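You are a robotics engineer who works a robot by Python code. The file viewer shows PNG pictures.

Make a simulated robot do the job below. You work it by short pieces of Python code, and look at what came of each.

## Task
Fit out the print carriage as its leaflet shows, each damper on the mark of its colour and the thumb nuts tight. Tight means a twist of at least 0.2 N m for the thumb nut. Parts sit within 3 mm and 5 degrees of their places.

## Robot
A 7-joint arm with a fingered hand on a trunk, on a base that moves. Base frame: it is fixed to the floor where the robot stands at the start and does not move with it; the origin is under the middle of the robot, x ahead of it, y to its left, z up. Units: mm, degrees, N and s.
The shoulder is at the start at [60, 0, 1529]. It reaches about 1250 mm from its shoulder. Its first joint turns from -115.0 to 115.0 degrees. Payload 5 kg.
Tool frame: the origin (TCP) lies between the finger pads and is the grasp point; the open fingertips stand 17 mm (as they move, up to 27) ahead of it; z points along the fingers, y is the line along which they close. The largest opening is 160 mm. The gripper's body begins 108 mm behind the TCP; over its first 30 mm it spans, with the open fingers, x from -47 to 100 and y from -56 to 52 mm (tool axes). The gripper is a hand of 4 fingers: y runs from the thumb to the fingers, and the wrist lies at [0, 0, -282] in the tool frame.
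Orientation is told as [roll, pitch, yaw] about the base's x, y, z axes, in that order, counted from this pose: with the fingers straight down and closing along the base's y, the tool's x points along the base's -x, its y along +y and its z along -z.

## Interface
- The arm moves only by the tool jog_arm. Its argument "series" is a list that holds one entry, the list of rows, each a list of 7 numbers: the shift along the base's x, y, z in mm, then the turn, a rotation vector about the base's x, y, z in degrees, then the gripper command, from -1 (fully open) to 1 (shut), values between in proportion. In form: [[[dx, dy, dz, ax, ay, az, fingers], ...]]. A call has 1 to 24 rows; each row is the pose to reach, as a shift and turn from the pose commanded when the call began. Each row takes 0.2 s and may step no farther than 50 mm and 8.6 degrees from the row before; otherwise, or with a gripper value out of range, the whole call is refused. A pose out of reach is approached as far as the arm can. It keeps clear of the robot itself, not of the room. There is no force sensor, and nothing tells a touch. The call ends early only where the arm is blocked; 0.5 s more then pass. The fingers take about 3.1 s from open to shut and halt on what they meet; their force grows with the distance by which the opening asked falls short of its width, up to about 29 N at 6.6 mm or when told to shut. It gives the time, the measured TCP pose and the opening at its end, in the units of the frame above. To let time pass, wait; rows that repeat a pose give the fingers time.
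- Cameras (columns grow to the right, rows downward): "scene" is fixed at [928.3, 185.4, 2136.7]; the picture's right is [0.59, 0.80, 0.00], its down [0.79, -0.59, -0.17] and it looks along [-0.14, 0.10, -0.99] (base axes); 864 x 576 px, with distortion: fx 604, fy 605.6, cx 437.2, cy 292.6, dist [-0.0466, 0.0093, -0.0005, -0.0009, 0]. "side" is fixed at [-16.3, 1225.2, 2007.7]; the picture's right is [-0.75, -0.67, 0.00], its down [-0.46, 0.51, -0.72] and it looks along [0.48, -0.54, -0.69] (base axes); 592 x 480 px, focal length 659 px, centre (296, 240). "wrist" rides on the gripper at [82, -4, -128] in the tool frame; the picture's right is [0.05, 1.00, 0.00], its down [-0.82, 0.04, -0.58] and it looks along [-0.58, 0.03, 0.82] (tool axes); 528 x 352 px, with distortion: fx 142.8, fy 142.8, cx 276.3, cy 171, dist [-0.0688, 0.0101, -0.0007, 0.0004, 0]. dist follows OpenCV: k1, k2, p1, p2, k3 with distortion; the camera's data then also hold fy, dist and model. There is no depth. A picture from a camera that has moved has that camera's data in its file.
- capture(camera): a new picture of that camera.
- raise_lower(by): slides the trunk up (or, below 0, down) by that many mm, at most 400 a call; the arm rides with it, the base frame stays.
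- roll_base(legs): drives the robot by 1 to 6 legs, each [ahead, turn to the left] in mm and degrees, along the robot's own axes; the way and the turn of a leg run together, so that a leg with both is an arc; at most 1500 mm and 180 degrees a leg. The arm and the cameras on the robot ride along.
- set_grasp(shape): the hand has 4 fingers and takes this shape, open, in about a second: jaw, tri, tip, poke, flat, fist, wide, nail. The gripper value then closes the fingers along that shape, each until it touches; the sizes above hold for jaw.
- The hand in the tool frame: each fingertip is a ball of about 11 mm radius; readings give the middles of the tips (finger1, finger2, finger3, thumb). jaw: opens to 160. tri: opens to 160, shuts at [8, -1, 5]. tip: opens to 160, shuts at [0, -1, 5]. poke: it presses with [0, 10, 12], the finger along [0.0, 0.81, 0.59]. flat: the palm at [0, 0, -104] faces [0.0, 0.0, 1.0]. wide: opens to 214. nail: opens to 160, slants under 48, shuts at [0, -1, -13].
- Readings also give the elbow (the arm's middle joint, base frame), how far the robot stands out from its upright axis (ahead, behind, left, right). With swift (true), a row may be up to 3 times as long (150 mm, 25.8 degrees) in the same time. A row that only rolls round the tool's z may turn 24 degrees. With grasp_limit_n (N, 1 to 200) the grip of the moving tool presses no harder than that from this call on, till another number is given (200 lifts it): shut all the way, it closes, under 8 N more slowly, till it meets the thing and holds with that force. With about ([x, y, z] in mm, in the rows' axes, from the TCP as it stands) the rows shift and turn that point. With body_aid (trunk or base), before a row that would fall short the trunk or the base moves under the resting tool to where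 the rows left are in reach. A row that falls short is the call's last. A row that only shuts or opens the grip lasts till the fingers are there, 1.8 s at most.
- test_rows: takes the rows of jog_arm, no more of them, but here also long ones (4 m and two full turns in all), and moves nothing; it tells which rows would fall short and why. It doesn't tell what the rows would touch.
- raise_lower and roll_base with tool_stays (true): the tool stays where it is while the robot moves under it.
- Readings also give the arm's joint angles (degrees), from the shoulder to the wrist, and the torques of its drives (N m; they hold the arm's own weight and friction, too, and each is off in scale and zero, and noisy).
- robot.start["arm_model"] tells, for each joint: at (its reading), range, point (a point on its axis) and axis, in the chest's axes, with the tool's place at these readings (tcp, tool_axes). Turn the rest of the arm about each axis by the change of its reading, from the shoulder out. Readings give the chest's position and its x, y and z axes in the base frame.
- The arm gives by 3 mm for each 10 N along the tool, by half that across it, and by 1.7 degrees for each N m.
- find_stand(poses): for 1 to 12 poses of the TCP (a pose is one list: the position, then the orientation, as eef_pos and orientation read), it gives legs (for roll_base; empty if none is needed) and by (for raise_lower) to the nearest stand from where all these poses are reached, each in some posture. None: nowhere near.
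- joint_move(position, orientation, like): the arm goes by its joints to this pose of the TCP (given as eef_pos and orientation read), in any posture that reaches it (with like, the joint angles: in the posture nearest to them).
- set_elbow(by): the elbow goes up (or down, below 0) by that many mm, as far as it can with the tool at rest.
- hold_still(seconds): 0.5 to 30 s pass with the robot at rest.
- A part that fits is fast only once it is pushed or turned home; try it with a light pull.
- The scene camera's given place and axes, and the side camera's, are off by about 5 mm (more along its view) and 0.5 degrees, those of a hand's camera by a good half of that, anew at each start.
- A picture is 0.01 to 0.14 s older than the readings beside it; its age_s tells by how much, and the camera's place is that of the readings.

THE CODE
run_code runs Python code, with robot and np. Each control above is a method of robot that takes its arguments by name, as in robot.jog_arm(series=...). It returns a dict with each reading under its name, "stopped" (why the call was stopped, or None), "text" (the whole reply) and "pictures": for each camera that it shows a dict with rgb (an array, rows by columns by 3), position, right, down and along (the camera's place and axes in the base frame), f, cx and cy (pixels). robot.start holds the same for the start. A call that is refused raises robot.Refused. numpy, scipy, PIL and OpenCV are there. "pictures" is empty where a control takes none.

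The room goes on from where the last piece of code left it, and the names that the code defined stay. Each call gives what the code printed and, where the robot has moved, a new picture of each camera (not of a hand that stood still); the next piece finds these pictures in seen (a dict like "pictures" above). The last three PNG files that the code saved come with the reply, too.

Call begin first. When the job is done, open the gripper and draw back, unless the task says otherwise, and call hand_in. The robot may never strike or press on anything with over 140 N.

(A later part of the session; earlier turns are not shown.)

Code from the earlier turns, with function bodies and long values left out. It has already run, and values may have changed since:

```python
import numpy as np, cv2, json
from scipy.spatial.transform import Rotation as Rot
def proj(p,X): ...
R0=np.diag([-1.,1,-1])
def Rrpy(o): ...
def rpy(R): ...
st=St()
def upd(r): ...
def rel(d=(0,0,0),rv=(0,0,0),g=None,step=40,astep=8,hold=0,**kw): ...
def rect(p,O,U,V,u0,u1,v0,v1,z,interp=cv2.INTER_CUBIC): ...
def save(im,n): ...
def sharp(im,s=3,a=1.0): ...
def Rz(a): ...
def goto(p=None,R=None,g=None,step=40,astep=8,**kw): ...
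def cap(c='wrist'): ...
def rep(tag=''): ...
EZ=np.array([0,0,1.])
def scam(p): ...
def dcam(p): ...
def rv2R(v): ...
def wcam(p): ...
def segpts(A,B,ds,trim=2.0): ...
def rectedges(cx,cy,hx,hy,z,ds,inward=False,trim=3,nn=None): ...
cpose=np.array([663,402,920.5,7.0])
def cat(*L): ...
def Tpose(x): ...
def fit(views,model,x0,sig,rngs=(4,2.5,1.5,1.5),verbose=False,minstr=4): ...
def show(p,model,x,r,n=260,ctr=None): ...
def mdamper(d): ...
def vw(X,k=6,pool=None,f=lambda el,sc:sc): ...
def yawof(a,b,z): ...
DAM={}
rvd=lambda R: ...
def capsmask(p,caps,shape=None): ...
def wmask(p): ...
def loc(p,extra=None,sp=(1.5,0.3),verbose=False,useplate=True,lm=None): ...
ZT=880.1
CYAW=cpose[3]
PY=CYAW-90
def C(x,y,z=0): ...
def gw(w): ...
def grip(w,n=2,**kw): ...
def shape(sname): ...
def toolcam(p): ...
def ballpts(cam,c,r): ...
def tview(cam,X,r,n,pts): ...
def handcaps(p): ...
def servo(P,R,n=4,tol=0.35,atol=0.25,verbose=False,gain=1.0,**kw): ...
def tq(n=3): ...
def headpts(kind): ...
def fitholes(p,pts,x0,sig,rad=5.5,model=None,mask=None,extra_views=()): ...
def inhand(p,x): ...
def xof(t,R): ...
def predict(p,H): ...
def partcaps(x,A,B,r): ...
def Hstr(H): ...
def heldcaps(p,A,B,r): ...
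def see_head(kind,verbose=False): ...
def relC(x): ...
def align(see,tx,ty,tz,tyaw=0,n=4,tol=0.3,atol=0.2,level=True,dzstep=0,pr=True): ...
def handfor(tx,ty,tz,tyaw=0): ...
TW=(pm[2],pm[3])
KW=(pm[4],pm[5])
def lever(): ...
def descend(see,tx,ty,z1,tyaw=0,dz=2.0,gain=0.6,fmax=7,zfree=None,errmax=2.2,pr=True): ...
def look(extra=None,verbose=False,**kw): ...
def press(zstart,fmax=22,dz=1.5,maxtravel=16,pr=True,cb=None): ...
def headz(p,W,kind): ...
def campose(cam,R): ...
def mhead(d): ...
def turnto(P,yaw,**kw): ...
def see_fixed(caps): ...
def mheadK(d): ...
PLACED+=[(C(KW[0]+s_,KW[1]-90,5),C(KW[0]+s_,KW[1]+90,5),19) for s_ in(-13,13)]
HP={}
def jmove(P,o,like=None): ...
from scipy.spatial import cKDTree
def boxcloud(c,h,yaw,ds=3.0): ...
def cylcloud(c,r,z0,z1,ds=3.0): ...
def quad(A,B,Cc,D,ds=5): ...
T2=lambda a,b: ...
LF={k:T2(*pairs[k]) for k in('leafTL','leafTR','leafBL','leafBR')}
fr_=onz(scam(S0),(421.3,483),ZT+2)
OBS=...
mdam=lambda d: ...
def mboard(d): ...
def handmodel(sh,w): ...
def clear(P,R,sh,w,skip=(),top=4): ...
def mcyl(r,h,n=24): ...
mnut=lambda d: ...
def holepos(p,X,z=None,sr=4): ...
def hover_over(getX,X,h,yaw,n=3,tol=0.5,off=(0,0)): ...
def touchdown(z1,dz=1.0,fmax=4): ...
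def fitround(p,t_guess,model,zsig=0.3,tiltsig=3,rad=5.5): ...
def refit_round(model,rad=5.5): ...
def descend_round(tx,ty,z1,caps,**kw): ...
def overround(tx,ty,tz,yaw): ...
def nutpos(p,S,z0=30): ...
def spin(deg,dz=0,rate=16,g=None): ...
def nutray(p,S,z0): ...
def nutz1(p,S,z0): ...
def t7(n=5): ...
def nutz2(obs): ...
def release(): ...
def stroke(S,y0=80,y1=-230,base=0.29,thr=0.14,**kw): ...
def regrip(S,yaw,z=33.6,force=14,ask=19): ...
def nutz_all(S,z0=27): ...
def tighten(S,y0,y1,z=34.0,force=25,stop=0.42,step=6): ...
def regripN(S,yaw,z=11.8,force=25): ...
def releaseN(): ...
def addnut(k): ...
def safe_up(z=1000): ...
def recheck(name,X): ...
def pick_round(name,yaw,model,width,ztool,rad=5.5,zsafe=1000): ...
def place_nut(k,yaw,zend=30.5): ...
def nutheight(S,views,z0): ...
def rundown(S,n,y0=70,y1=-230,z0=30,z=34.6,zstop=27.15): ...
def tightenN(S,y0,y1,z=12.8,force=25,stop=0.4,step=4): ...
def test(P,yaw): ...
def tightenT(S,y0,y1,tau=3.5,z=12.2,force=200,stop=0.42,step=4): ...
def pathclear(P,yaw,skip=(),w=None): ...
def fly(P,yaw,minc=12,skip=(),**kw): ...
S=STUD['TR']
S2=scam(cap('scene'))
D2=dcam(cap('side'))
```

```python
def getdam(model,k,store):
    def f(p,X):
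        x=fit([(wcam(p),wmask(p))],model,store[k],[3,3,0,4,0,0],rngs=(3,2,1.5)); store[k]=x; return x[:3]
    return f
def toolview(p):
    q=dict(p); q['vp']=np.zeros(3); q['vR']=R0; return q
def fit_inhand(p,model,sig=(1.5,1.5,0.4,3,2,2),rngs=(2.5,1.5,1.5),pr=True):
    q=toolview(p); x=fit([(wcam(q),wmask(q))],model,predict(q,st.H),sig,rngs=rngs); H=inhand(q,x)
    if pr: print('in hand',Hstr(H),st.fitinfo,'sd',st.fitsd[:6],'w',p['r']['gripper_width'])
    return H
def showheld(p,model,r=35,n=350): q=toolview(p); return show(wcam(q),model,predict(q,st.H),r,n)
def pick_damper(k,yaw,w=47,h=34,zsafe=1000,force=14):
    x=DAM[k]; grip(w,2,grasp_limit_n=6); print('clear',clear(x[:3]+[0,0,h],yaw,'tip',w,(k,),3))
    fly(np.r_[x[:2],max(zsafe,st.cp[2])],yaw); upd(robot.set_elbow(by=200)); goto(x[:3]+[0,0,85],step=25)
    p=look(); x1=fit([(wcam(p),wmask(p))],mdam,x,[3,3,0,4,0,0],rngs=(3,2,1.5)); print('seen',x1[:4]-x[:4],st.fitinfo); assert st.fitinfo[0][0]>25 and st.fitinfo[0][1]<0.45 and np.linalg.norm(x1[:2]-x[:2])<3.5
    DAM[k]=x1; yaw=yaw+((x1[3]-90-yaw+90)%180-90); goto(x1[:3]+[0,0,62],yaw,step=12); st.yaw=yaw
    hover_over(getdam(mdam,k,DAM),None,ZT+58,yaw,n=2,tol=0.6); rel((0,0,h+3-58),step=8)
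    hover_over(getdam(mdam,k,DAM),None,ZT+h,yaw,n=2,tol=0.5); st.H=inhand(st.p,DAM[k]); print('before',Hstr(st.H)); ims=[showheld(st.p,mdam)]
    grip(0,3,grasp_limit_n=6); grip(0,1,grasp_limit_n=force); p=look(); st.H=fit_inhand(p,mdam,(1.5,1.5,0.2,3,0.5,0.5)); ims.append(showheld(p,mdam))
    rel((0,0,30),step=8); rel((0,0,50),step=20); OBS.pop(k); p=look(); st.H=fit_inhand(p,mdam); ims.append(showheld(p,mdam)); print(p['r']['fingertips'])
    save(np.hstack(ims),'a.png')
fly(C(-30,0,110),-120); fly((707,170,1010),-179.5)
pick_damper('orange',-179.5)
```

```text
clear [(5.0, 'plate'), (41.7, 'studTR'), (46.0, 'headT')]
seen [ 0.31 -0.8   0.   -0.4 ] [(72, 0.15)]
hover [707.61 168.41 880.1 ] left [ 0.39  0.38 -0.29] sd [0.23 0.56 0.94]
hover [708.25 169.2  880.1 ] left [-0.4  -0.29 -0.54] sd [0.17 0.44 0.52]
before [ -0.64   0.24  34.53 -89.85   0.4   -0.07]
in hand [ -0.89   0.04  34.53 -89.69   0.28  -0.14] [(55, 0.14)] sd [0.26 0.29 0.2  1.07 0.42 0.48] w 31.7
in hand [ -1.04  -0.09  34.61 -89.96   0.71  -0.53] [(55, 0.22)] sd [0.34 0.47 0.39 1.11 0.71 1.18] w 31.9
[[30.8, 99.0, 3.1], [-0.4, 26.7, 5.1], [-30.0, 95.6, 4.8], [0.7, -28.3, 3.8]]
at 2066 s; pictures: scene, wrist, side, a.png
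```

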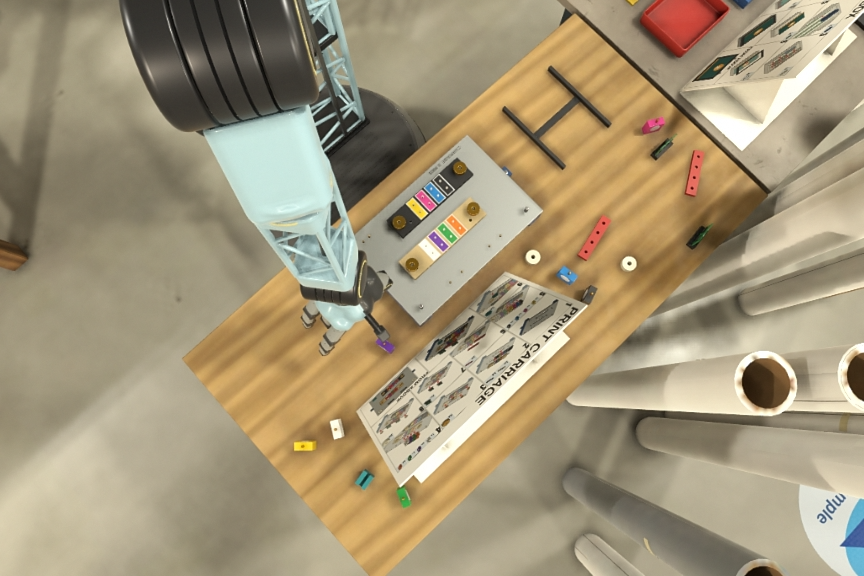

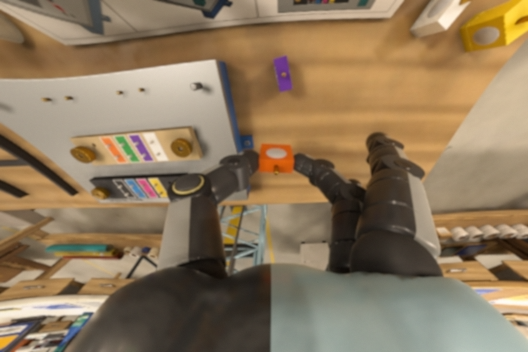

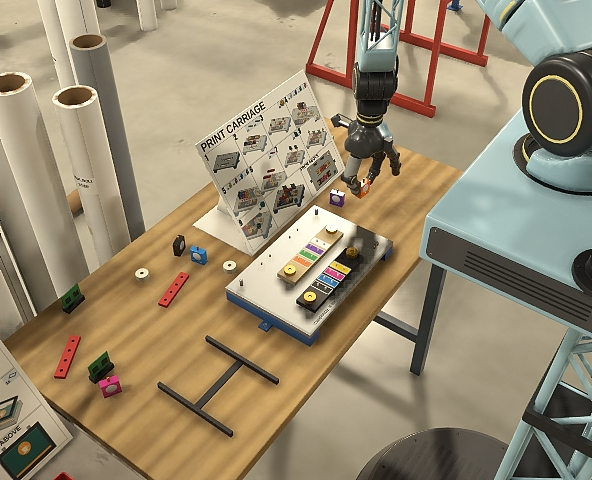

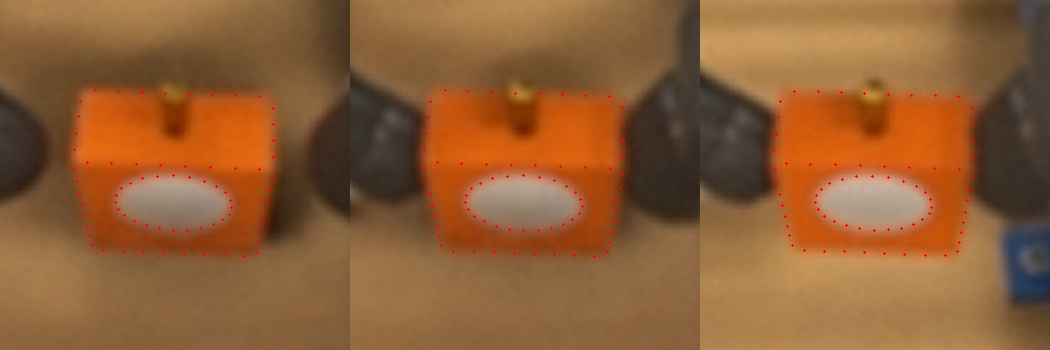

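```python
DAMCAPS=[((-10,0,8),(-10,0,36),14),((10,0,8),(10,0,36),14)]
def mmarks(d,ys=(-37.5,-12.5,12.5,37.5)):
    L=[]
    for y in ys:
        P,T,N=rectedges(0,y,d[0],d[1],0,0,nn=(3,8),trim=2.5); L.append([P,T,np.tile(EZ,(len(P),1)),np.tile(EZ,(len(P),1))])
    return cat(*L)
def partyaw(yaw): # yaw of the held part in the carriage frame (0 or 180) for this hand yaw
    x=xof(np.zeros(3),Rrpy([0,0,yaw])@st.H[1]); return round((x[3]-CYAW)/180)*180
safe_up(1030); fly(C(TW[0],-60,125),PY); upd(robot.set_elbow(by=200)); V=[]
see=see_fixed(DAMCAPS)
for P in[C(TW[0]-20,-90,95),C(-30,-60,95),C(-30,-20,95)]:
    goto(P); x=see(True); p=st.p; V.append((wcam(p),wmask(p)|capsmask(wcam(p),sum([heldcaps(p,*c) for c in DAMCAPS],[]))))
for k,W,ys in(('T',TW,(-12.5,12.5,37.5)),('K',KW,(-12.5,12.5,37.5))):
    m=lambda d:mmarks(d,ys)
    for nm,VV in(('wrist',V),('scene',[(S2,None)]),('all',V+[(S2,None),(D2,None)])):
        x=fit(VV,m,np.r_[C(*W,12.6),CYAW,0,0,21.8,7.8],[2,2,0,2,0,0,1,1],rngs=(1.5,1.2,1.2)); print(k,nm,relC(x),x[6:],st.fitinfo)
    HP[k]=x[:6]
```

```text
loc [ 1.4   1.07  1.24 -0.2   0.15 -0.21] sd [0.4  0.29 0.19] edges 59 0.12 pts 3 0.05 | read [1.1  0.72 1.77]
loc [-0.82  0.86  1.5  -0.15  0.   -0.17] sd [0.26 0.23 0.14] edges 76 0.09 pts 5 0.03 | read [0.03 0.38 1.47]
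loc [-0.41  1.37  2.48 -0.23  0.1  -0.1 ] sd [0.24 0.23 0.15] edges 89 0.08 pts 5 0.04 | read [0.59 0.53 2.97]
T wrist [ 16.04 -19.18  12.6    0.01   0.     0.  ] [21.55  7.61] [(66, 0.12), (66, 0.07), (64, 0.19)]
T scene [ 15.83 -18.93  12.6   -0.12   0.     0.  ] [22.23  7.69] [(66, 0.07)]
T all [ 16.01 -19.16  12.6    0.02   0.     0.  ] [21.61  7.62] [(66, 0.09), (66, 0.09), (64, 0.22), (66, 0.14), (66, 0.24)]
K wrist [-65.25  20.96  12.6   -0.09   0.     0.  ] [21.58  7.7 ] [(44, 0.18), (66, 0.1), (66, 0.32)]
K scene [-64.61  20.75  12.6   -0.65   0.     0.  ] [23.65 10.96] [(66, 0.16)]
K all [-65.28  20.97  12.6   -0.19   0.     0.  ] [21.76  7.77] [(44, 0.19), (66, 0.15), (66, 0.39), (66, 1.2), (57, 0.88)]
at 2073 s; pictures: scene, wrist, side
```

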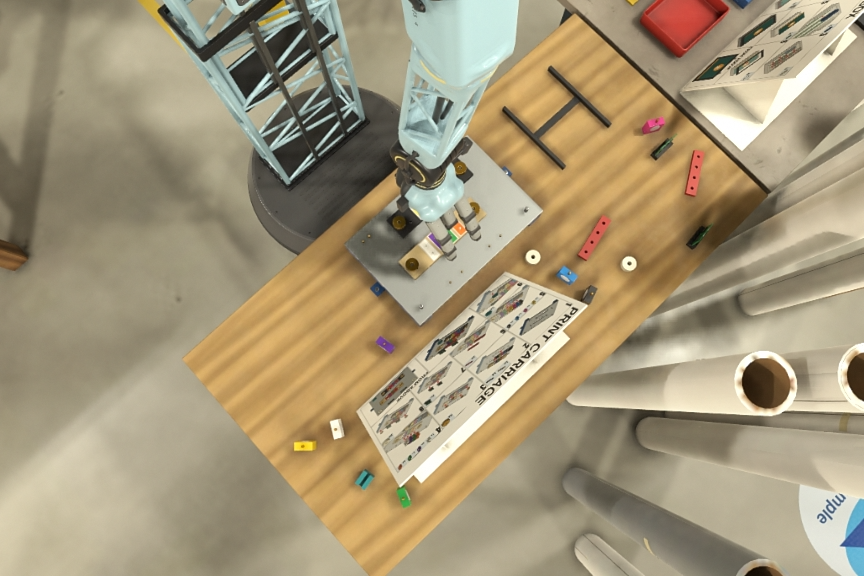

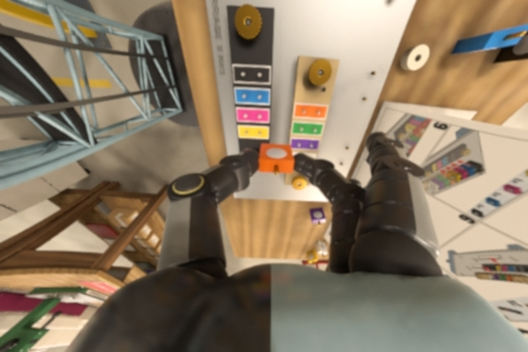

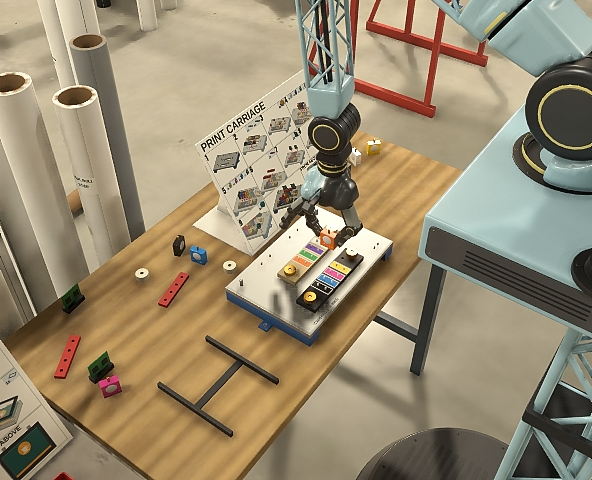

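```python
HT=np.array([16.0,-19.3]); HK=np.array([-65.2,20.8])
SLOT={'orange':HT+[0,37.5],'green':HT+[0,12.5],'purple':HT-[0,12.5],'white':HT-[0,37.5],'black':HK+[0,37.5],'blue':HK+[0,12.5],'pink':HK-[0,12.5],'yellow':HK-[0,37.5]}
def hover_part(T,z,yaw,model,caps,zstart=None,refit=True,sig=(1.5,1.5,0.3,3,1.5,1.5)):
    ty=partyaw(yaw); see=see_fixed(caps)
    goto(*handfor(*T,z+45 if zstart is None else zstart,ty),step=25); see()
    if refit: st.H=fit_inhand(st.p,model,sig)
    goto(*handfor(*T,z+8,ty),step=12); descend(see,*T,z,tyaw=ty,dz=2.5,pr=False); x=see(True); print('hover',relC(x)); st.yaw=yaw
    return x,ty
def sidecheck(x,model,r=35):
    p=st.p; d=dcam(cap('side')); c=scam(cap('scene')); md=capsmask(d,handcaps(p)[:-1]); ms=capsmask(c,handcaps(p)[:-1]+[(p['vp']+p['vR']@[0,0,-140.],p['vp']+p['vR']@[0,0,-300.],58)])
    x2=fit([(wcam(p),wmask(p)),(d,md),(c,ms)],model,x,[1.5,1.5,1.5,3,2,2],rngs=(2,1.5,1.2)); print('multi',relC(x2),st.fitinfo)
    save(np.hstack([show(wcam(p),model,x,r,350),show(d,model,x,r,350),show(c,model,x,r,350)]),'a.png'); return x2
x,ty=hover_part(SLOT['orange'],24.5,PY,mdam,DAMCAPS); x2=sidecheck(x,mdam)
```

```text
in hand [ -1.46  -0.47  34.65 -90.3    1.32  -1.22] [(55, 0.27)] sd [0.34 0.41 0.29 1.1  0.67 1.03] w 31.9
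loc [0.37 0.05 1.72 0.21 0.42 0.24] sd [0.2  0.17 0.11] edges 78 0.11 pts 3 0.02 | read [1.23 0.1  0.34]
hover [  15.89   17.4    24.56 -179.92   -0.26   -0.39]
multi [  15.88   18.27   24.67 -179.67   -1.81   -0.71] [(55, 0.23), (57, 0.21), (0, 0)]
at 2078 s; pictures: scene, wrist, side, a.png
```

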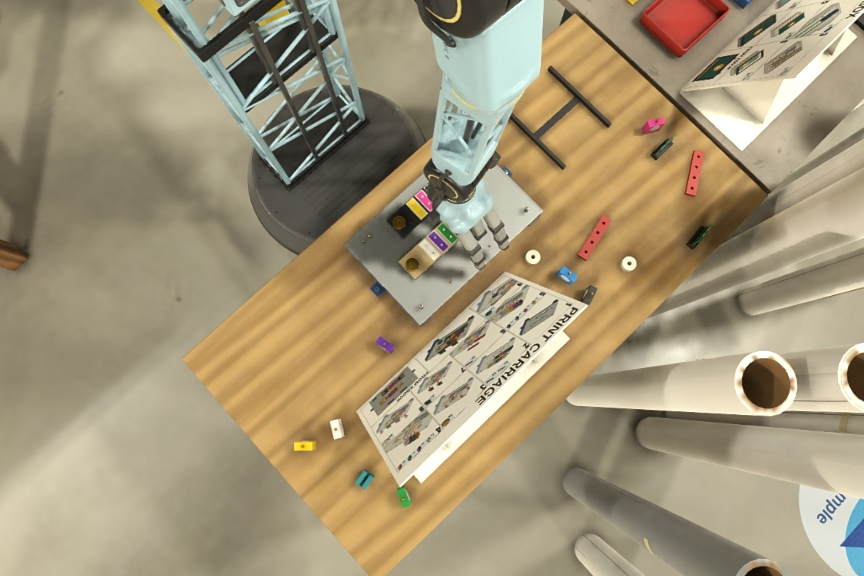

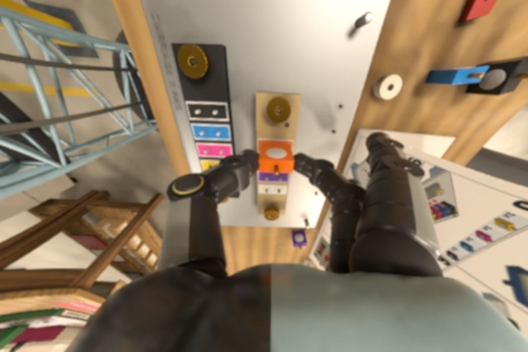

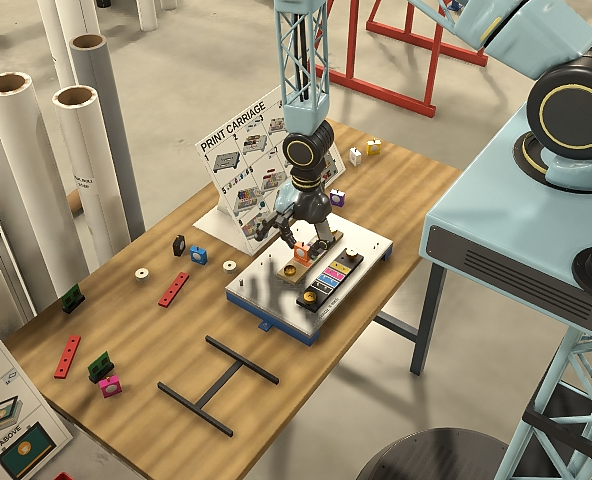

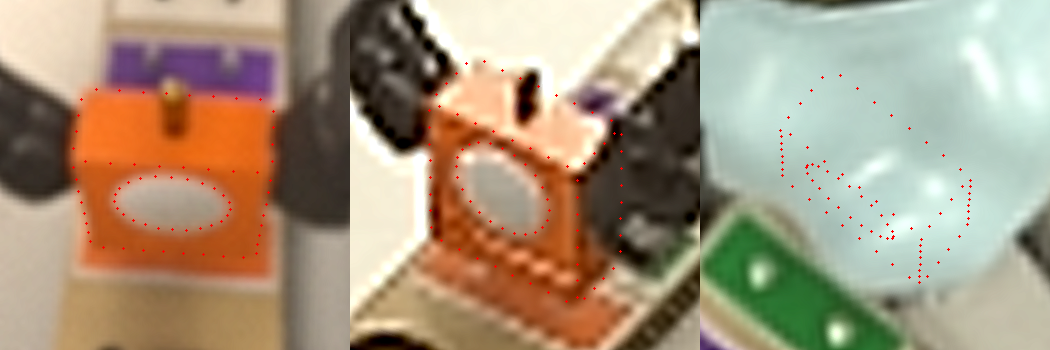

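```python
def descend(see,tx,ty,z1,tyaw=0,dz=2.0,gain=0.6,fmax=7,zfree=None,errmax=2.2,pr=True):
    x=see(); j0=None; z0=None; tr=[]; ok=False
    for i in range(40):
        t,R=Tpose(x); c=relC(x); e=C(tx,ty,z1)-t
        if e[2]>-0.4: ok=True; break
        a=np.array([0,0,(tyaw-c[3]+180)%360-180])*gain*0.7; d=e*gain
        if zfree is not None and c[2]<zfree: d*=0.15; a*=0.15
        d[2]=max(e[2],-dz); off=t-st.p['vp']; rel(d+off-rv2R(a)@off,a)
        x=see(); j=st.r['joint torques'][1]; zerr=st.p['y'][2]; c=relC(x)
        if j0 is None: j0=j; z0=zerr
        F=(j-j0)/lever(); tr.append('(%.1f %.1f z%.1f F%.0f e%.1f)'%(c[0]-tx,c[1]-ty,c[2],F,zerr-z0))
        if F>fmax or zerr-z0>errmax: tr.append('contact'); break
    if pr: print(' '.join(tr))
    return ok
T=SLOT['orange']-[0,0.4]; see=see_fixed(DAMCAPS)
ok=descend(see,*T,11.5,tyaw=ty,dz=1.0,zfree=19.5,fmax=8,errmax=2.4)
H=fit_inhand(st.p,mdam,(1.5,1.5,1.5,3,2,2)); x=predict(st.p,H); print(relC(x)); x2=sidecheck(x,mdam)
```

```text
(0.1 -0.3 z23.3 F0 e0.0) (-0.6 0.6 z22.2 F1 e-0.1) (-0.4 0.6 z21.1 F1 e-0.2) (0.6 -0.2 z20.9 F1 e0.6) (-0.2 0.5 z19.6 F1 e0.3) (0.1 0.5 z18.4 F0 e0.1) (-0.7 -0.1 z17.1 F1 e-0.2) (-0.5 -0.0 z17.1 F4 e0.8) (-0.3 0.1 z15.2 F2 e-0.1) (-0.3 0.2 z14.1 F1 e-0.2) (-0.3 -0.0 z14.2 F7 e0.9) (-0.4 -0.0 z13.8 F7 e1.5) (-0.5 -0.0 z13.5 F11 e2.2) contact
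in hand [ -1.59   0.07  34.66 -89.99   0.85  -0.79] [(53, 0.19)] sd [0.56 0.66 1.1  1.08 0.73 1.43] w 32.2
[ 16.08  17.66  13.53 179.93  -0.76   0.09]
multi [ 16.4   17.85  13.53 179.87  -1.04   0.7 ] [(57, 0.24), (56, 0.21), (0, 0)]
at 2084 s; pictures: scene, wrist, side, a.png
```

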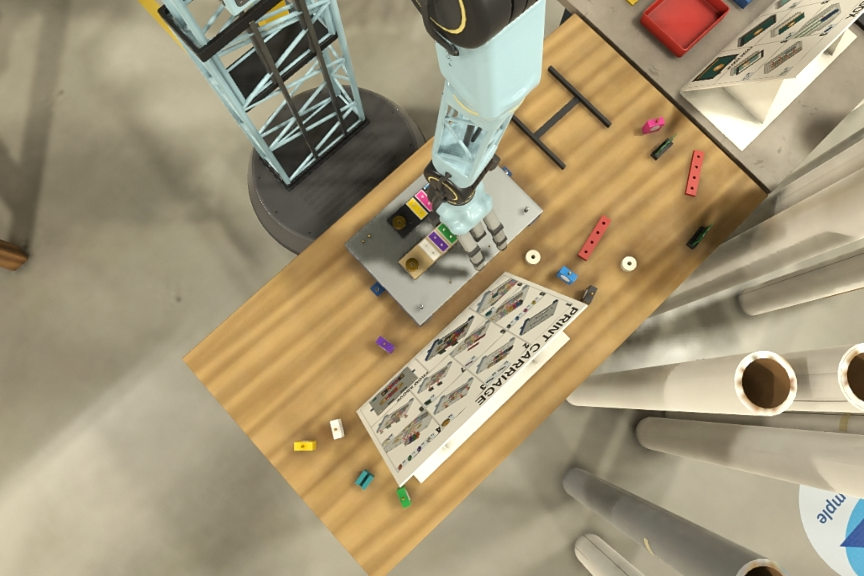

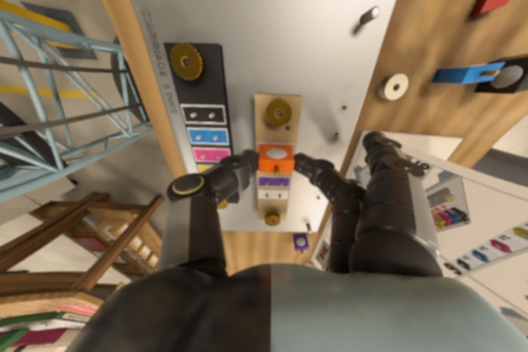

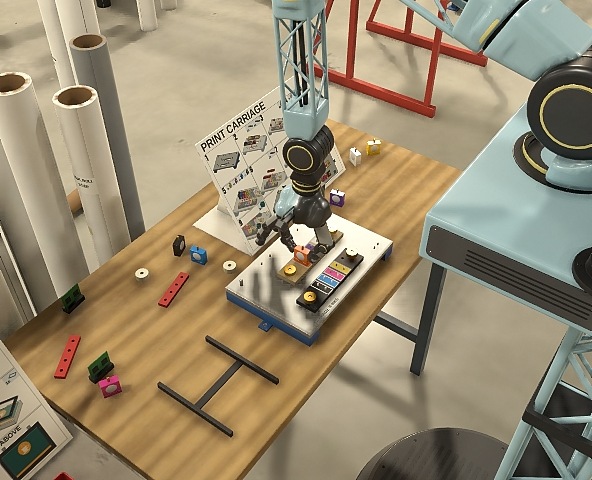

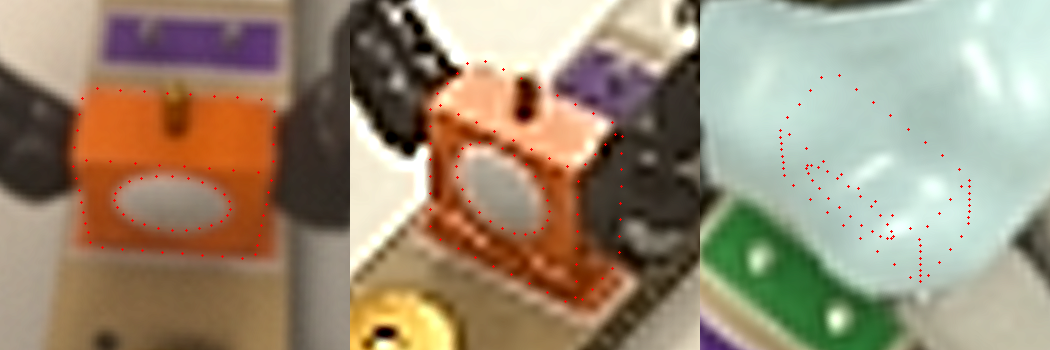

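```python
def push_trace(see,steps,model=None):
    tr=[]
    for d in steps:
        rel((0,0,d)); j=np.mean([st.r['joint torques'][1],upd(robot.hold_still(seconds=0.5))['joint torques'][1]]); x=see(); c=relC(x)
        s_='(cmd%.1f z%.1f e%.1f j%.1f'%(st.cp[2]-cpose[2],c[2],st.p['y'][2],j)
        if model is not None: s_+=' part%.1f'%relC(predict(st.p,fit_inhand(st.p,model,(0.3,0.5,2,1,0.5,0.5),pr=False)))[2]
        tr.append(s_+')')
    print(' '.join(tr))
grip(0,1,grasp_limit_n=28)
push_trace(see,[-1.2]*4+[2,2,2,1,1,1,1],mdam)
```

```text
(cmd43.3 z13.3 e4.7 j-35.3 part13.9) (cmd42.1 z13.1 e5.7 j-33.9 part13.8) (cmd40.9 z12.9 e6.7 j-32.6 part13.9) (cmd39.7 z12.5 e7.4 j-31.3 part13.8) (cmd41.7 z12.6 e5.6 j-33.2 part13.7) (cmd43.7 z13.0 e3.9 j-35.7 part13.8) (cmd45.7 z13.2 e2.1 j-37.8 part13.8) (cmd46.7 z13.4 e1.4 j-38.4 part14.0) (cmd47.7 z14.3 e1.3 j-40.3 part15.0) (cmd48.7 z15.2 e1.2 j-39.5 part16.0) (cmd49.7 z16.1 e1.1 j-39.8 part16.9)
at 2095 s; pictures: scene, wrist, side
```

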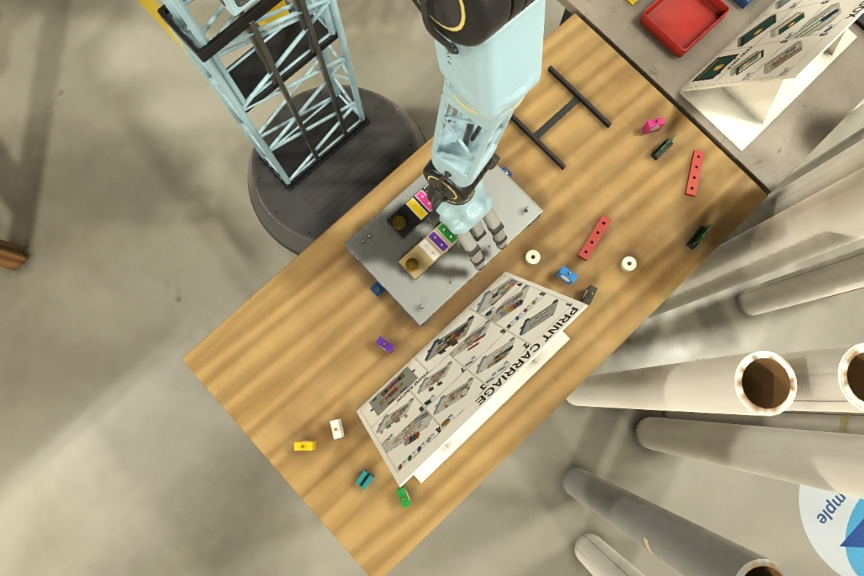

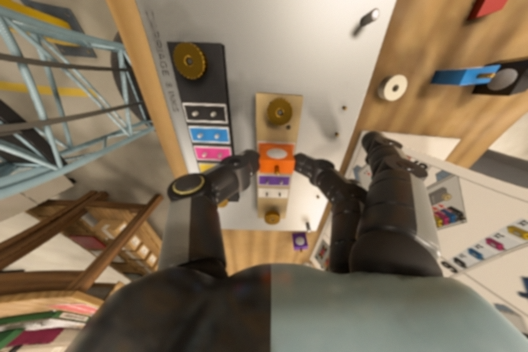

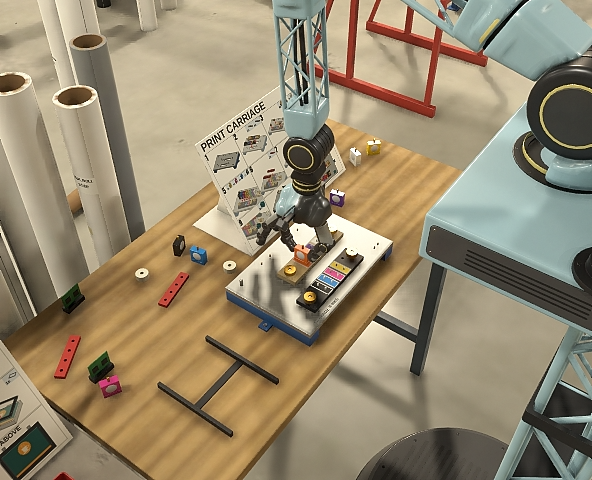

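```python
ok=descend(see,*T,11.5,tyaw=ty,dz=1.0,zfree=19.5,fmax=6,errmax=1.6)
grip(47,2,grasp_limit_n=14); rel((0,0,45),step=10)
def placed_fit(T,z0=13,sig=(1,1,2,2,0.5,0.5),model=mdam,extra=[]):
    p=st.p; return fit([(wcam(p),wmask(p))]+extra,model,np.r_[C(*T,z0),CYAW,0,0],sig,rngs=(2.5,1.5,1.5))
def dcaps(T,z=12.6): return [(C(T[0]+a,T[1],z+8),C(T[0]+a,T[1],z+36),14) for a in(-10,10)]
PLACED+=dcaps(SLOT['orange']); p=look(verbose=True); d=dcam(cap('side')); print('rest',relC(placed_fit(T,extra=[(d,capsmask(d,handcaps(p)[:-1]))])),st.fitinfo)
grip(9,3); goto(C(*T,74),PY,step=10); servo(C(*T,73),PY,n=1,gain=0.8)
tr=press(0,fmax=38,dz=1.5,maxtravel=22,cb=lambda p:round(relC(placed_fit(T,sig=(0.3,0.2,2,1,0.2,0.2)))[2],1)); print(st.r['fingertips'])
rel((0,0,45),step=10); p=look(verbose=True); d=dcam(cap('side')); print('rest',relC(placed_fit(T,extra=[(d,capsmask(d,handcaps(p)[:-1]))])),st.fitinfo)
```

```text
(-1.0 -0.1 z16.1 F0 e0.0) (-0.3 -0.5 z14.6 F-0 e-0.4) (-0.3 -0.2 z13.2 F-3 e-0.8) (-0.2 -0.2 z13.1 F-0 e0.0) (-0.1 -0.1 z13.1 F0 e1.0) (-0.2 -0.0 z12.9 F3 e1.8) contact
loc [-0.51  1.16  0.73  0.09  0.29  0.2 ] sd [0.16 0.17 0.11] edges 96 0.09 pts 4 0.03 | read [-0.18  2.08  0.74]
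rest [16.47 17.96 13.59  0.    0.17 -0.08] [(68, 0.21), (81, 0.19)]
servo 1 left [-0.06 -0.38 -0.97] [ 0.07 -0.06  0.07] sd [0.23 0.19 0.12]
[(70.9, 72.9, 0.0, 13.9), (69.4, 70.8, 0.0, 13.8), (67.9, 70.3, 2.2, 13.8), (66.4, 69.7, 5.2, 13.7), (64.9, 69.4, 9.6, 13.7), (63.4, 69.3, 13.6, 13.6), (61.9, 68.9, 15.3, 13.8), (60.4, 68.9, 23.5, 13.7), (58.9, 69.0, 27.8, 13.6), (57.4, 63.4, 33.0, 16.8), (55.9, 62.5, 35.8, 16.2), (54.4, 58.8, 37.0, 10.2), (52.9, 53.8, 40.1, 13.7)]
[[30.5, 123.9, -15.6], [-0.3, 14.0, 5.4], [-30.2, 121.9, -12.4], [0.3, -17.4, 4.1]]
loc [-1.24  0.61  1.63 -0.03  0.39 -0.3 ] sd [0.26 0.21 0.13] edges 83 0.08 pts 3 0.03 | read [-1.55  0.87  1.12]
rest [16.02 18.13 13.83  0.07 -0.09 -0.05] [(71, 0.21), (80, 0.16)]
at 2113 s; pictures: scene, wrist, side
```

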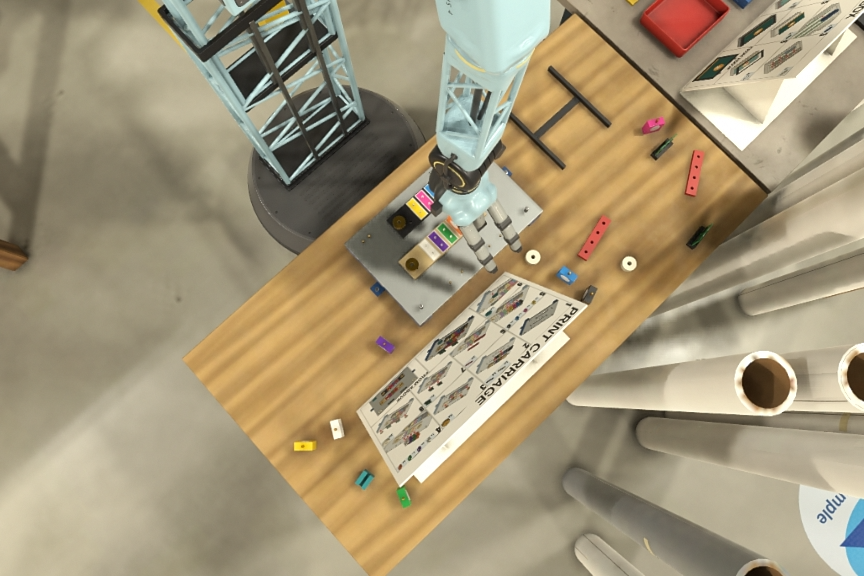

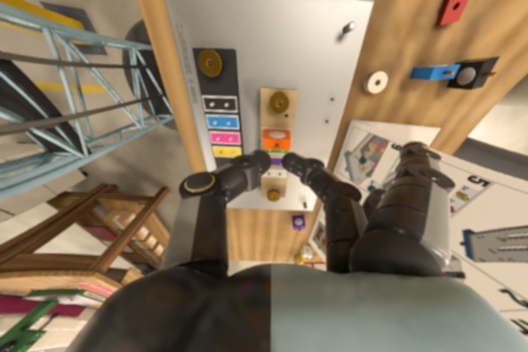

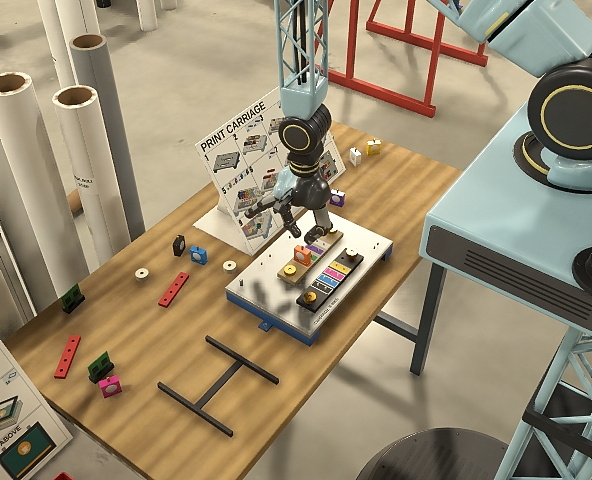

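```python
def add_damper(k):
    T=SLOT[k]; OBS['d_'+k]=np.vstack([boxcloud(C(*T,32),np.array([18,8,19.]),CYAW),[C(*T,57),C(*T,63)]])
add_damper('orange')
def loc2(p,extra=None,**kw):
    "self-location that starts from the reading when the arm is pushed off its command"
    if np.linalg.norm(p['tcp']-p['cp'])>3.5:
        c=p['cp']; p['cp']=p['tcp'].copy(); loc(p,extra,**kw); p['cp']=c; return np.r_[p['vp']-c,rvd(p['vR']@p['cR'].T)]
    return loc(p,extra,**kw)
def look(extra=None,verbose=False,**kw):
    p=cap(); p['y']=loc2(p,PLACED+(extra or []),verbose=verbose,**kw); st.p=p; return p
def see_fixed(caps):
    def f(verbose=False):
        p=cap(); ex=sum([heldcaps(p,*c) for c in caps],[]); p['y']=loc2(p,ex+PLACED,verbose=verbose); st.p=p; return predict(p,st.H)
    return f
fly(C(-20,10,160),CYAW); shape('wide'); Rl=Rrpy([0,-55,CYAW]); cam=C(-112,18,66); print(clear(*campose(cam,Rl),'jaw',214))
goto(*campose(cam+[0,0,80],Rl)); goto(*campose(cam,Rl),step=15); p=look(verbose=True); w=wcam(p)
R=Rz(CYAW); im=rect(w,C(HT[0]-18,SLOT['orange'][1],0),-R[:,1],EZ,-30,30,0,60,12); im=np.ascontiguousarray((255*(np.clip(sharp(im,10,0.8),0,255)/255.)**.7).astype(np.uint8))
for h in(12.6,50.6):
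    for u in range(0,720,24): cv2.circle(im,(u,int((60-h)*12)),1,(255,0,0),-1)
save(im,'a.png'); goto(*campose(cam+[0,0,90],Rl),step=20); goto(C(-40,0,170),CYAW); st.yaw=CYAW
```

```text
[(20.2, 'studTR'), (21.3, 'plate'), (32.0, 'headT'), (36.7, 'studKL')]
loc [-0.96  0.44 -1.71 -0.05  0.04  0.13] sd [1.02 0.9  0.12] edges 33 0.11 pts 0 0 | read [-1.47  0.55 -1.7 ]
at 2127 s; pictures: scene, wrist, side, a.png
```

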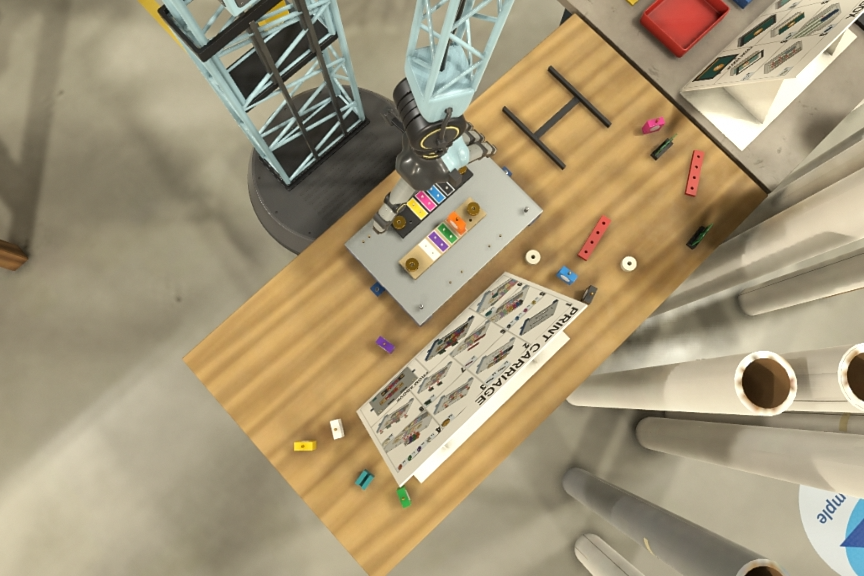

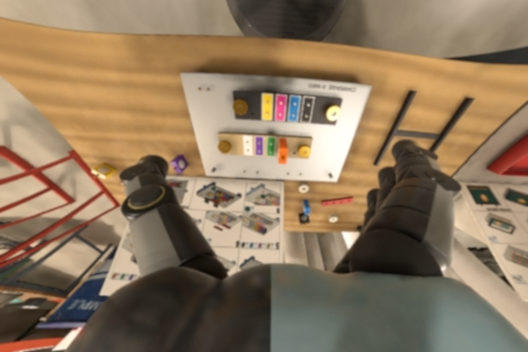

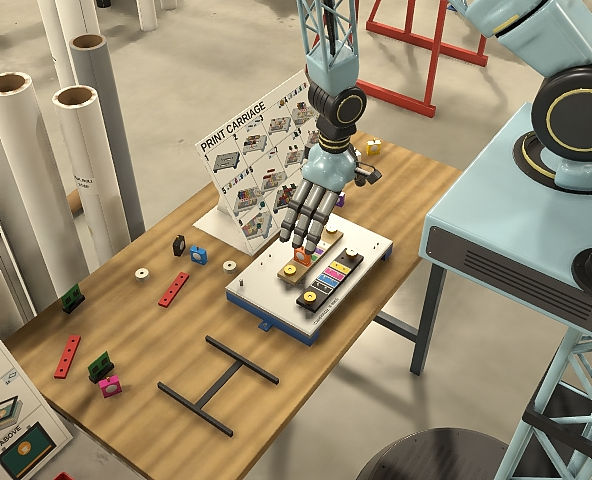

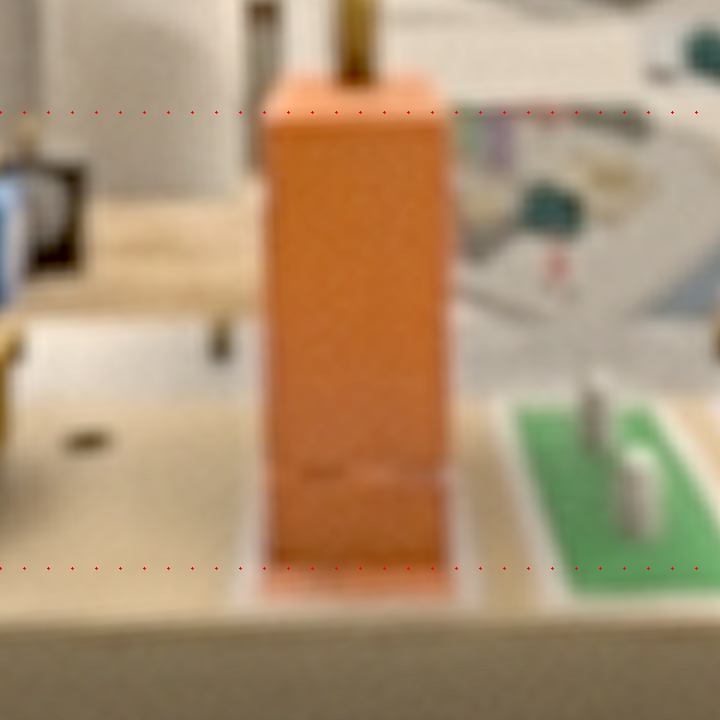

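```python
shape('tip'); grip(47,2); turnto((620,400,1280),-84); upd(robot.set_elbow(by=300))
r=upd(robot.roll_base(legs=[[0,-88],[170,0],[0,88]])); print(r['robot x, y, heading'],r['eef_pos'],r['orientation'],r['stands out'],r['joint angles'])
jmove((660,230,1270),[0,0,-100],r['joint angles'])
x=DAM['green']
def leanR(yaw,lean): return Rz(yaw)@R0@Rot.from_euler('y',lean,degrees=True).as_matrix()
for lean in(15,20,25,30):
    R=leanR(x[3]-90,lean); P=x[:3]+[0,0,29]-R@np.array([0,0,5.]); print(lean,(R[:,2]*100).round(),clear(P,R,'tip',47,('green',),3),clear(P+[0,0,60],R,'tip',47,('green',),1),clear(P-R[:,2]*100,R,'tip',47,('green',),1))
```

```text
[176.4, 204.5, 7.1] [647.9, 243.4, 1280.3] [-0.1, 0.1, -83.4] [611.0, 310.0, 350.0, 350.0] [21.4, 22.6, 20.4, 139.7, -22.1, 20.5, 18.7]
jm t 2145.5 cmd [ 660.  230. 1270.] [   0.    0. -100.] err [ 0.9  -1.7  -0.2   0.18 -0.13 -0.  ] w 47.0 q [16.3, 23.8, 12.9, 138.7, -16.3, 18.6, 27.9]
15 [  6.  25. -97.] [(10.2, 'leaflet'), (25.0, 'teal'), (92.9, 'white')] [(19.7, 'leaflet')] [(26.6, 'leaflet')]
20 [  8.  33. -94.] [(10.0, 'leaflet'), (23.4, 'teal'), (90.2, 'white')] [(19.6, 'leaflet')] [(34.1, 'leaflet')]
25 [ 10.  41. -91.] [(12.6, 'leaflet'), (21.7, 'teal'), (87.5, 'white')] [(20.7, 'leaflet')] [(47.6, 'leaflet')]
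30 [ 12.  49. -87.] [(19.9, 'leaflet'), (19.9, 'teal'), (84.9, 'white')] [(25.9, 'leaflet')] [(64.3, 'leaflet')]
at 2145 s; pictures: scene, wrist, side
```

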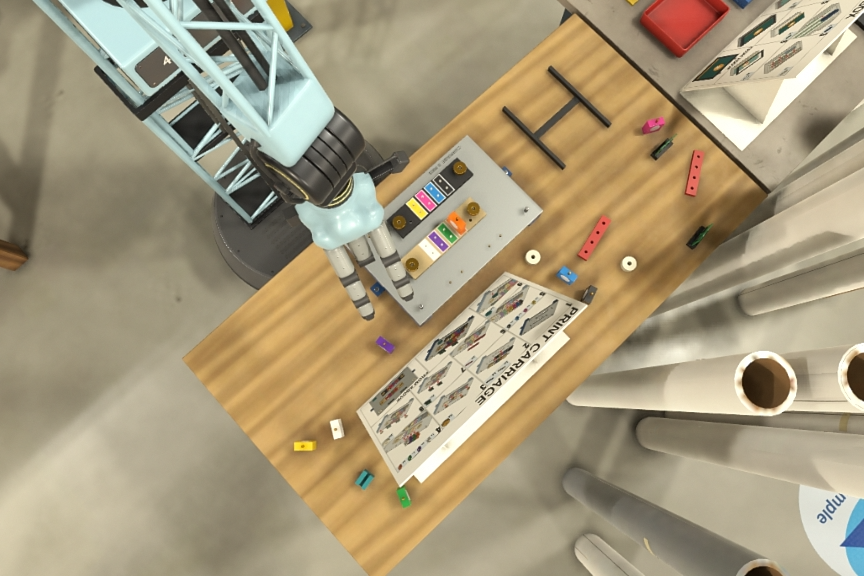

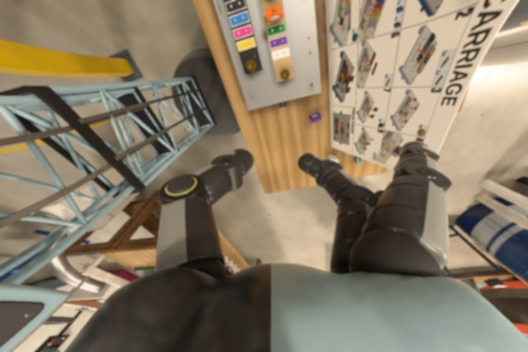

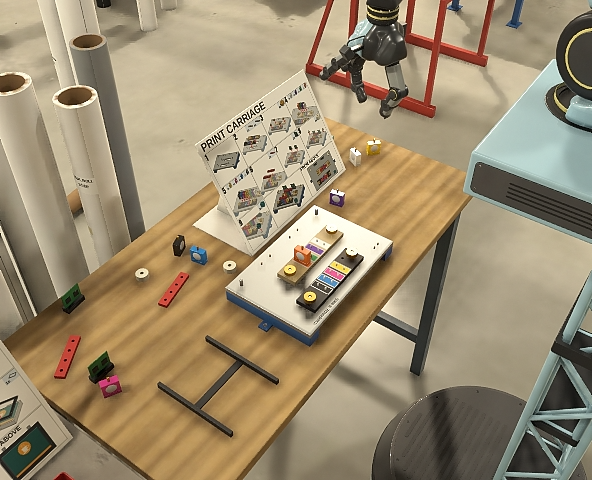

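```python
def armclear():
    e=np.array(st.r['elbow']); w=st.cp+st.cR@[0,0,-282.]; P=e+np.linspace(0,1,40)[:,None]*(w-e)
    return [(round(float(cKDTree(OBS[k]).query(P)[0].min()-60)),k) for k in('leaflet','tubes')]
def flyR(P,R,minc=12,skip=(),**kw):
    P=np.array(P,float); rv=rvd(R@st.cR.T); n=int(max(np.linalg.norm(P-st.cp)/15,np.linalg.norm(rv)/6))+1
    c=min(clear(st.cp+(P-st.cp)*i/n,rv2R(rv*i/n)@st.cR,st.r['shape'],st.r['gripper_width'],skip,1)[0] for i in range(1,n+1)); assert c[0]>=minc,c
    goto(P,R,**kw); return c,armclear()
yg=DAM['green'][3]-90; Rg=leanR(yg,30)
print(flyR((760,-90,1120),leanR(yg,15))); print(flyR((960,-110,1020),Rg)); upd(robot.set_elbow(by=200)); GV=[]
for P in[(960,-110,1010),(1035,-75,985)]:
    print(flyR(P,Rg)); p=look(verbose=True); GV.append(p); rep()
w=wcam(p); im=cv2.resize(p['rgb'],None,fx=2.5,fy=2.5,interpolation=cv2.INTER_CUBIC)
for A,B in[(LF['leafBR'],LF['leafTR']),(LF['leafTR'],fr_),(LF['leafBR'],fr_)]:
    for u in proj(w,segpts(A,B,8)[0]): cv2.circle(im,(int(u[0]*2.5+.75),int(u[1]*2.5+.75)),1,(255,0,0),-1)
save(im[:650,150:1200],'a.png')
```

```text
((145.5, 'leaflet'), [(364, 'leaflet'), (798, 'tubes')])
((98.5, 'yellow'), [(277, 'leaflet'), (783, 'tubes')])
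((94.7, 'yellow'), [(274, 'leaflet'), (780, 'tubes')])
loc [0. 0. 0. 0. 0. 0.] sd [1.5 1.5 1.5] edges 0 0 pts 0 0 | read [ 0.8 -0.6  0.4]
 t 2152.1 cmd [ 960. -110. 1010.] [   0.     30.   -103.73] err [ 0.8  -0.6   0.4   0.1  -0.02  0.23] w 47.1 q [46.4, 81.1, 11.4, 59.6, 20.2, 53.7, -37.1]
((68.2, 'teal'), [(220, 'leaflet'), (718, 'tubes')])
loc [0. 0. 0. 0. 0. 0.] sd [1.5 1.5 1.5] edges 0 0 pts 0 0 | read [-1.7 -0.8  0.3]
 t 2153.2 cmd [1035.  -75.  985.] [   0.     30.   -103.73] err [-1.7  -0.8   0.3   0.04  0.17  0.33] w 47.1 q [40.0, 89.8, 11.1, 42.0, 19.9, 60.0, -30.4]
Traceback (most recent call last):
  File "code85", line 15, in <module>
    for u in proj(w,segpts(A,B,8)[0]): cv2.circle(im,(int(u[0]*2.5+.75),int(u[1]*2.5+.75)),1,(255,0,0),-1)
                                       ~~~~~~~~~~^^^^^^^^^^^^^^^^^^^^^^^^^^^^^^^^^^^^^^^^^^^^^^^^^^^^^^^^^
cv2.error: OpenCV(4.12.0) :-1: error: (-5:Bad argument) in function 'circle'
> Overload resolution failed:
>  - Can't parse 'center'. Sequence item with index 0 has a wrong type
>  - Can't parse 'center'. Sequence item with index 0 has a wrong type
at 2153 s; pictures: scene, wrist, side
```

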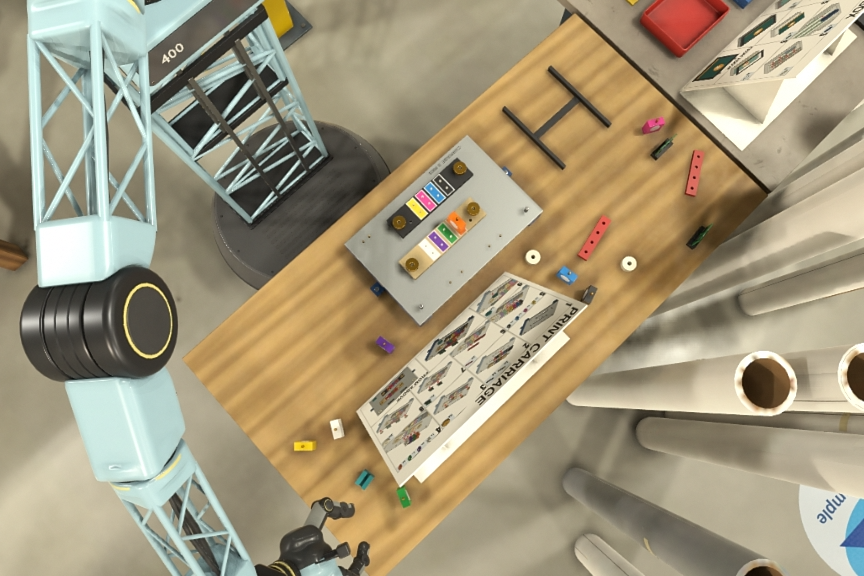

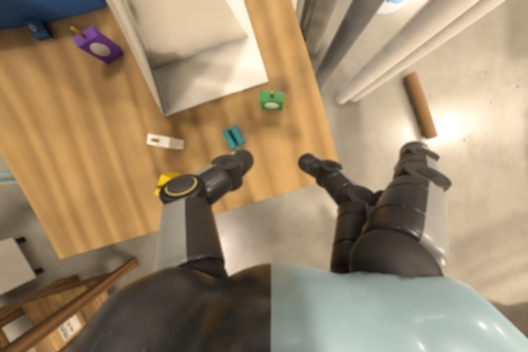

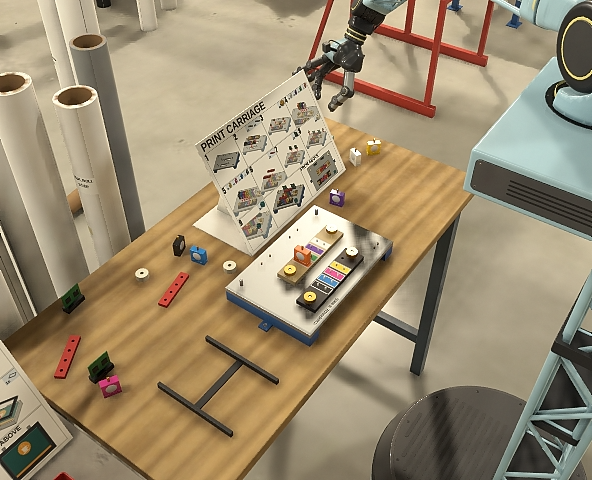

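```python
def getpart(p,model,x,sig=(3,3,0,4,0,0)): return fit([(wcam(p),wmask(p))],model,x,sig,rngs=(3,2,1.5))
x=fit([(wcam(q),wmask(q)) for q in GV]+[(S2,None)],mdam,DAM['green'],[3,3,0,5,0,0]); print(x,st.fitinfo)
def gpose(x,lean,h=29.): R=leanR(x[3]-90,lean); return x[:3]+[0,0,h]-R@np.array([0,0,5.]),R
P,R=gpose(x,30); grip(48,2,grasp_limit_n=6)
print(flyR(P+[0,-15,60],R,skip=('green',)))
for dz in(40,18,0):
    p=look(); x=getpart(p,mdam,x); P,R=gpose(x,30); print(x[:4],st.fitinfo); assert st.fitinfo[0][1]<0.45
    print(flyR(P+[0,0,dz]+(st.cp-p['vp']),R,skip=('green',),step=8))
for i in range(2):
    p=look(); x=getpart(p,mdam,x); P,R=gpose(x,30); e=P-p['vp']; st.H=inhand(p,x); print(x[:4],st.fitinfo,'tool',st.H[0],e)
    ph=st.H[0]+st.H[1]@[0,0,29.]; print('pinch point in tool',ph)
    if np.abs(ph[:2]).max()<0.6: break
    rel(st.cR@np.r_[ph[:2],0]*0.8)
save(showheld(p,mdam),'a.png'); DAM['green']=x
```

```text
[1048.56   21.2   880.1   -13.13    0.      0.  ] [(59, 0.2), (66, 0.2), (12, 0.4)]
((38.1, 'leaflet'), [(145, 'leaflet'), (647, 'tubes')])
[1045.98   19.28  880.1   -14.19] [(16, 0.11)]
((24.5, 'leaflet'), [(126, 'leaflet'), (636, 'tubes')])
[1046.71   20.8   880.1   -14.45] [(24, 0.35)]
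((21.7, 'leaflet'), [(118, 'leaflet'), (634, 'tubes')])
[1047.02   20.53  880.1   -13.91] [(24, 0.23)]
((19.7, 'teal'), [(113, 'leaflet'), (634, 'tubes')])
[1047.2    21.31  880.1   -13.76] [(24, 0.24)] tool [-13.81  -0.02  30.51] [0.18 0.78 0.  ]
pinch point in tool [ 0.69 -0.02  5.4 ]
[1047.43   21.59  880.1   -13.83] [(24, 0.24)] tool [-14.07   0.16  30.68] [ 0.31  0.59 -0.28]
pinch point in tool [0.43 0.16 5.56]
at 2159 s; pictures: scene, wrist, side, a.png
```

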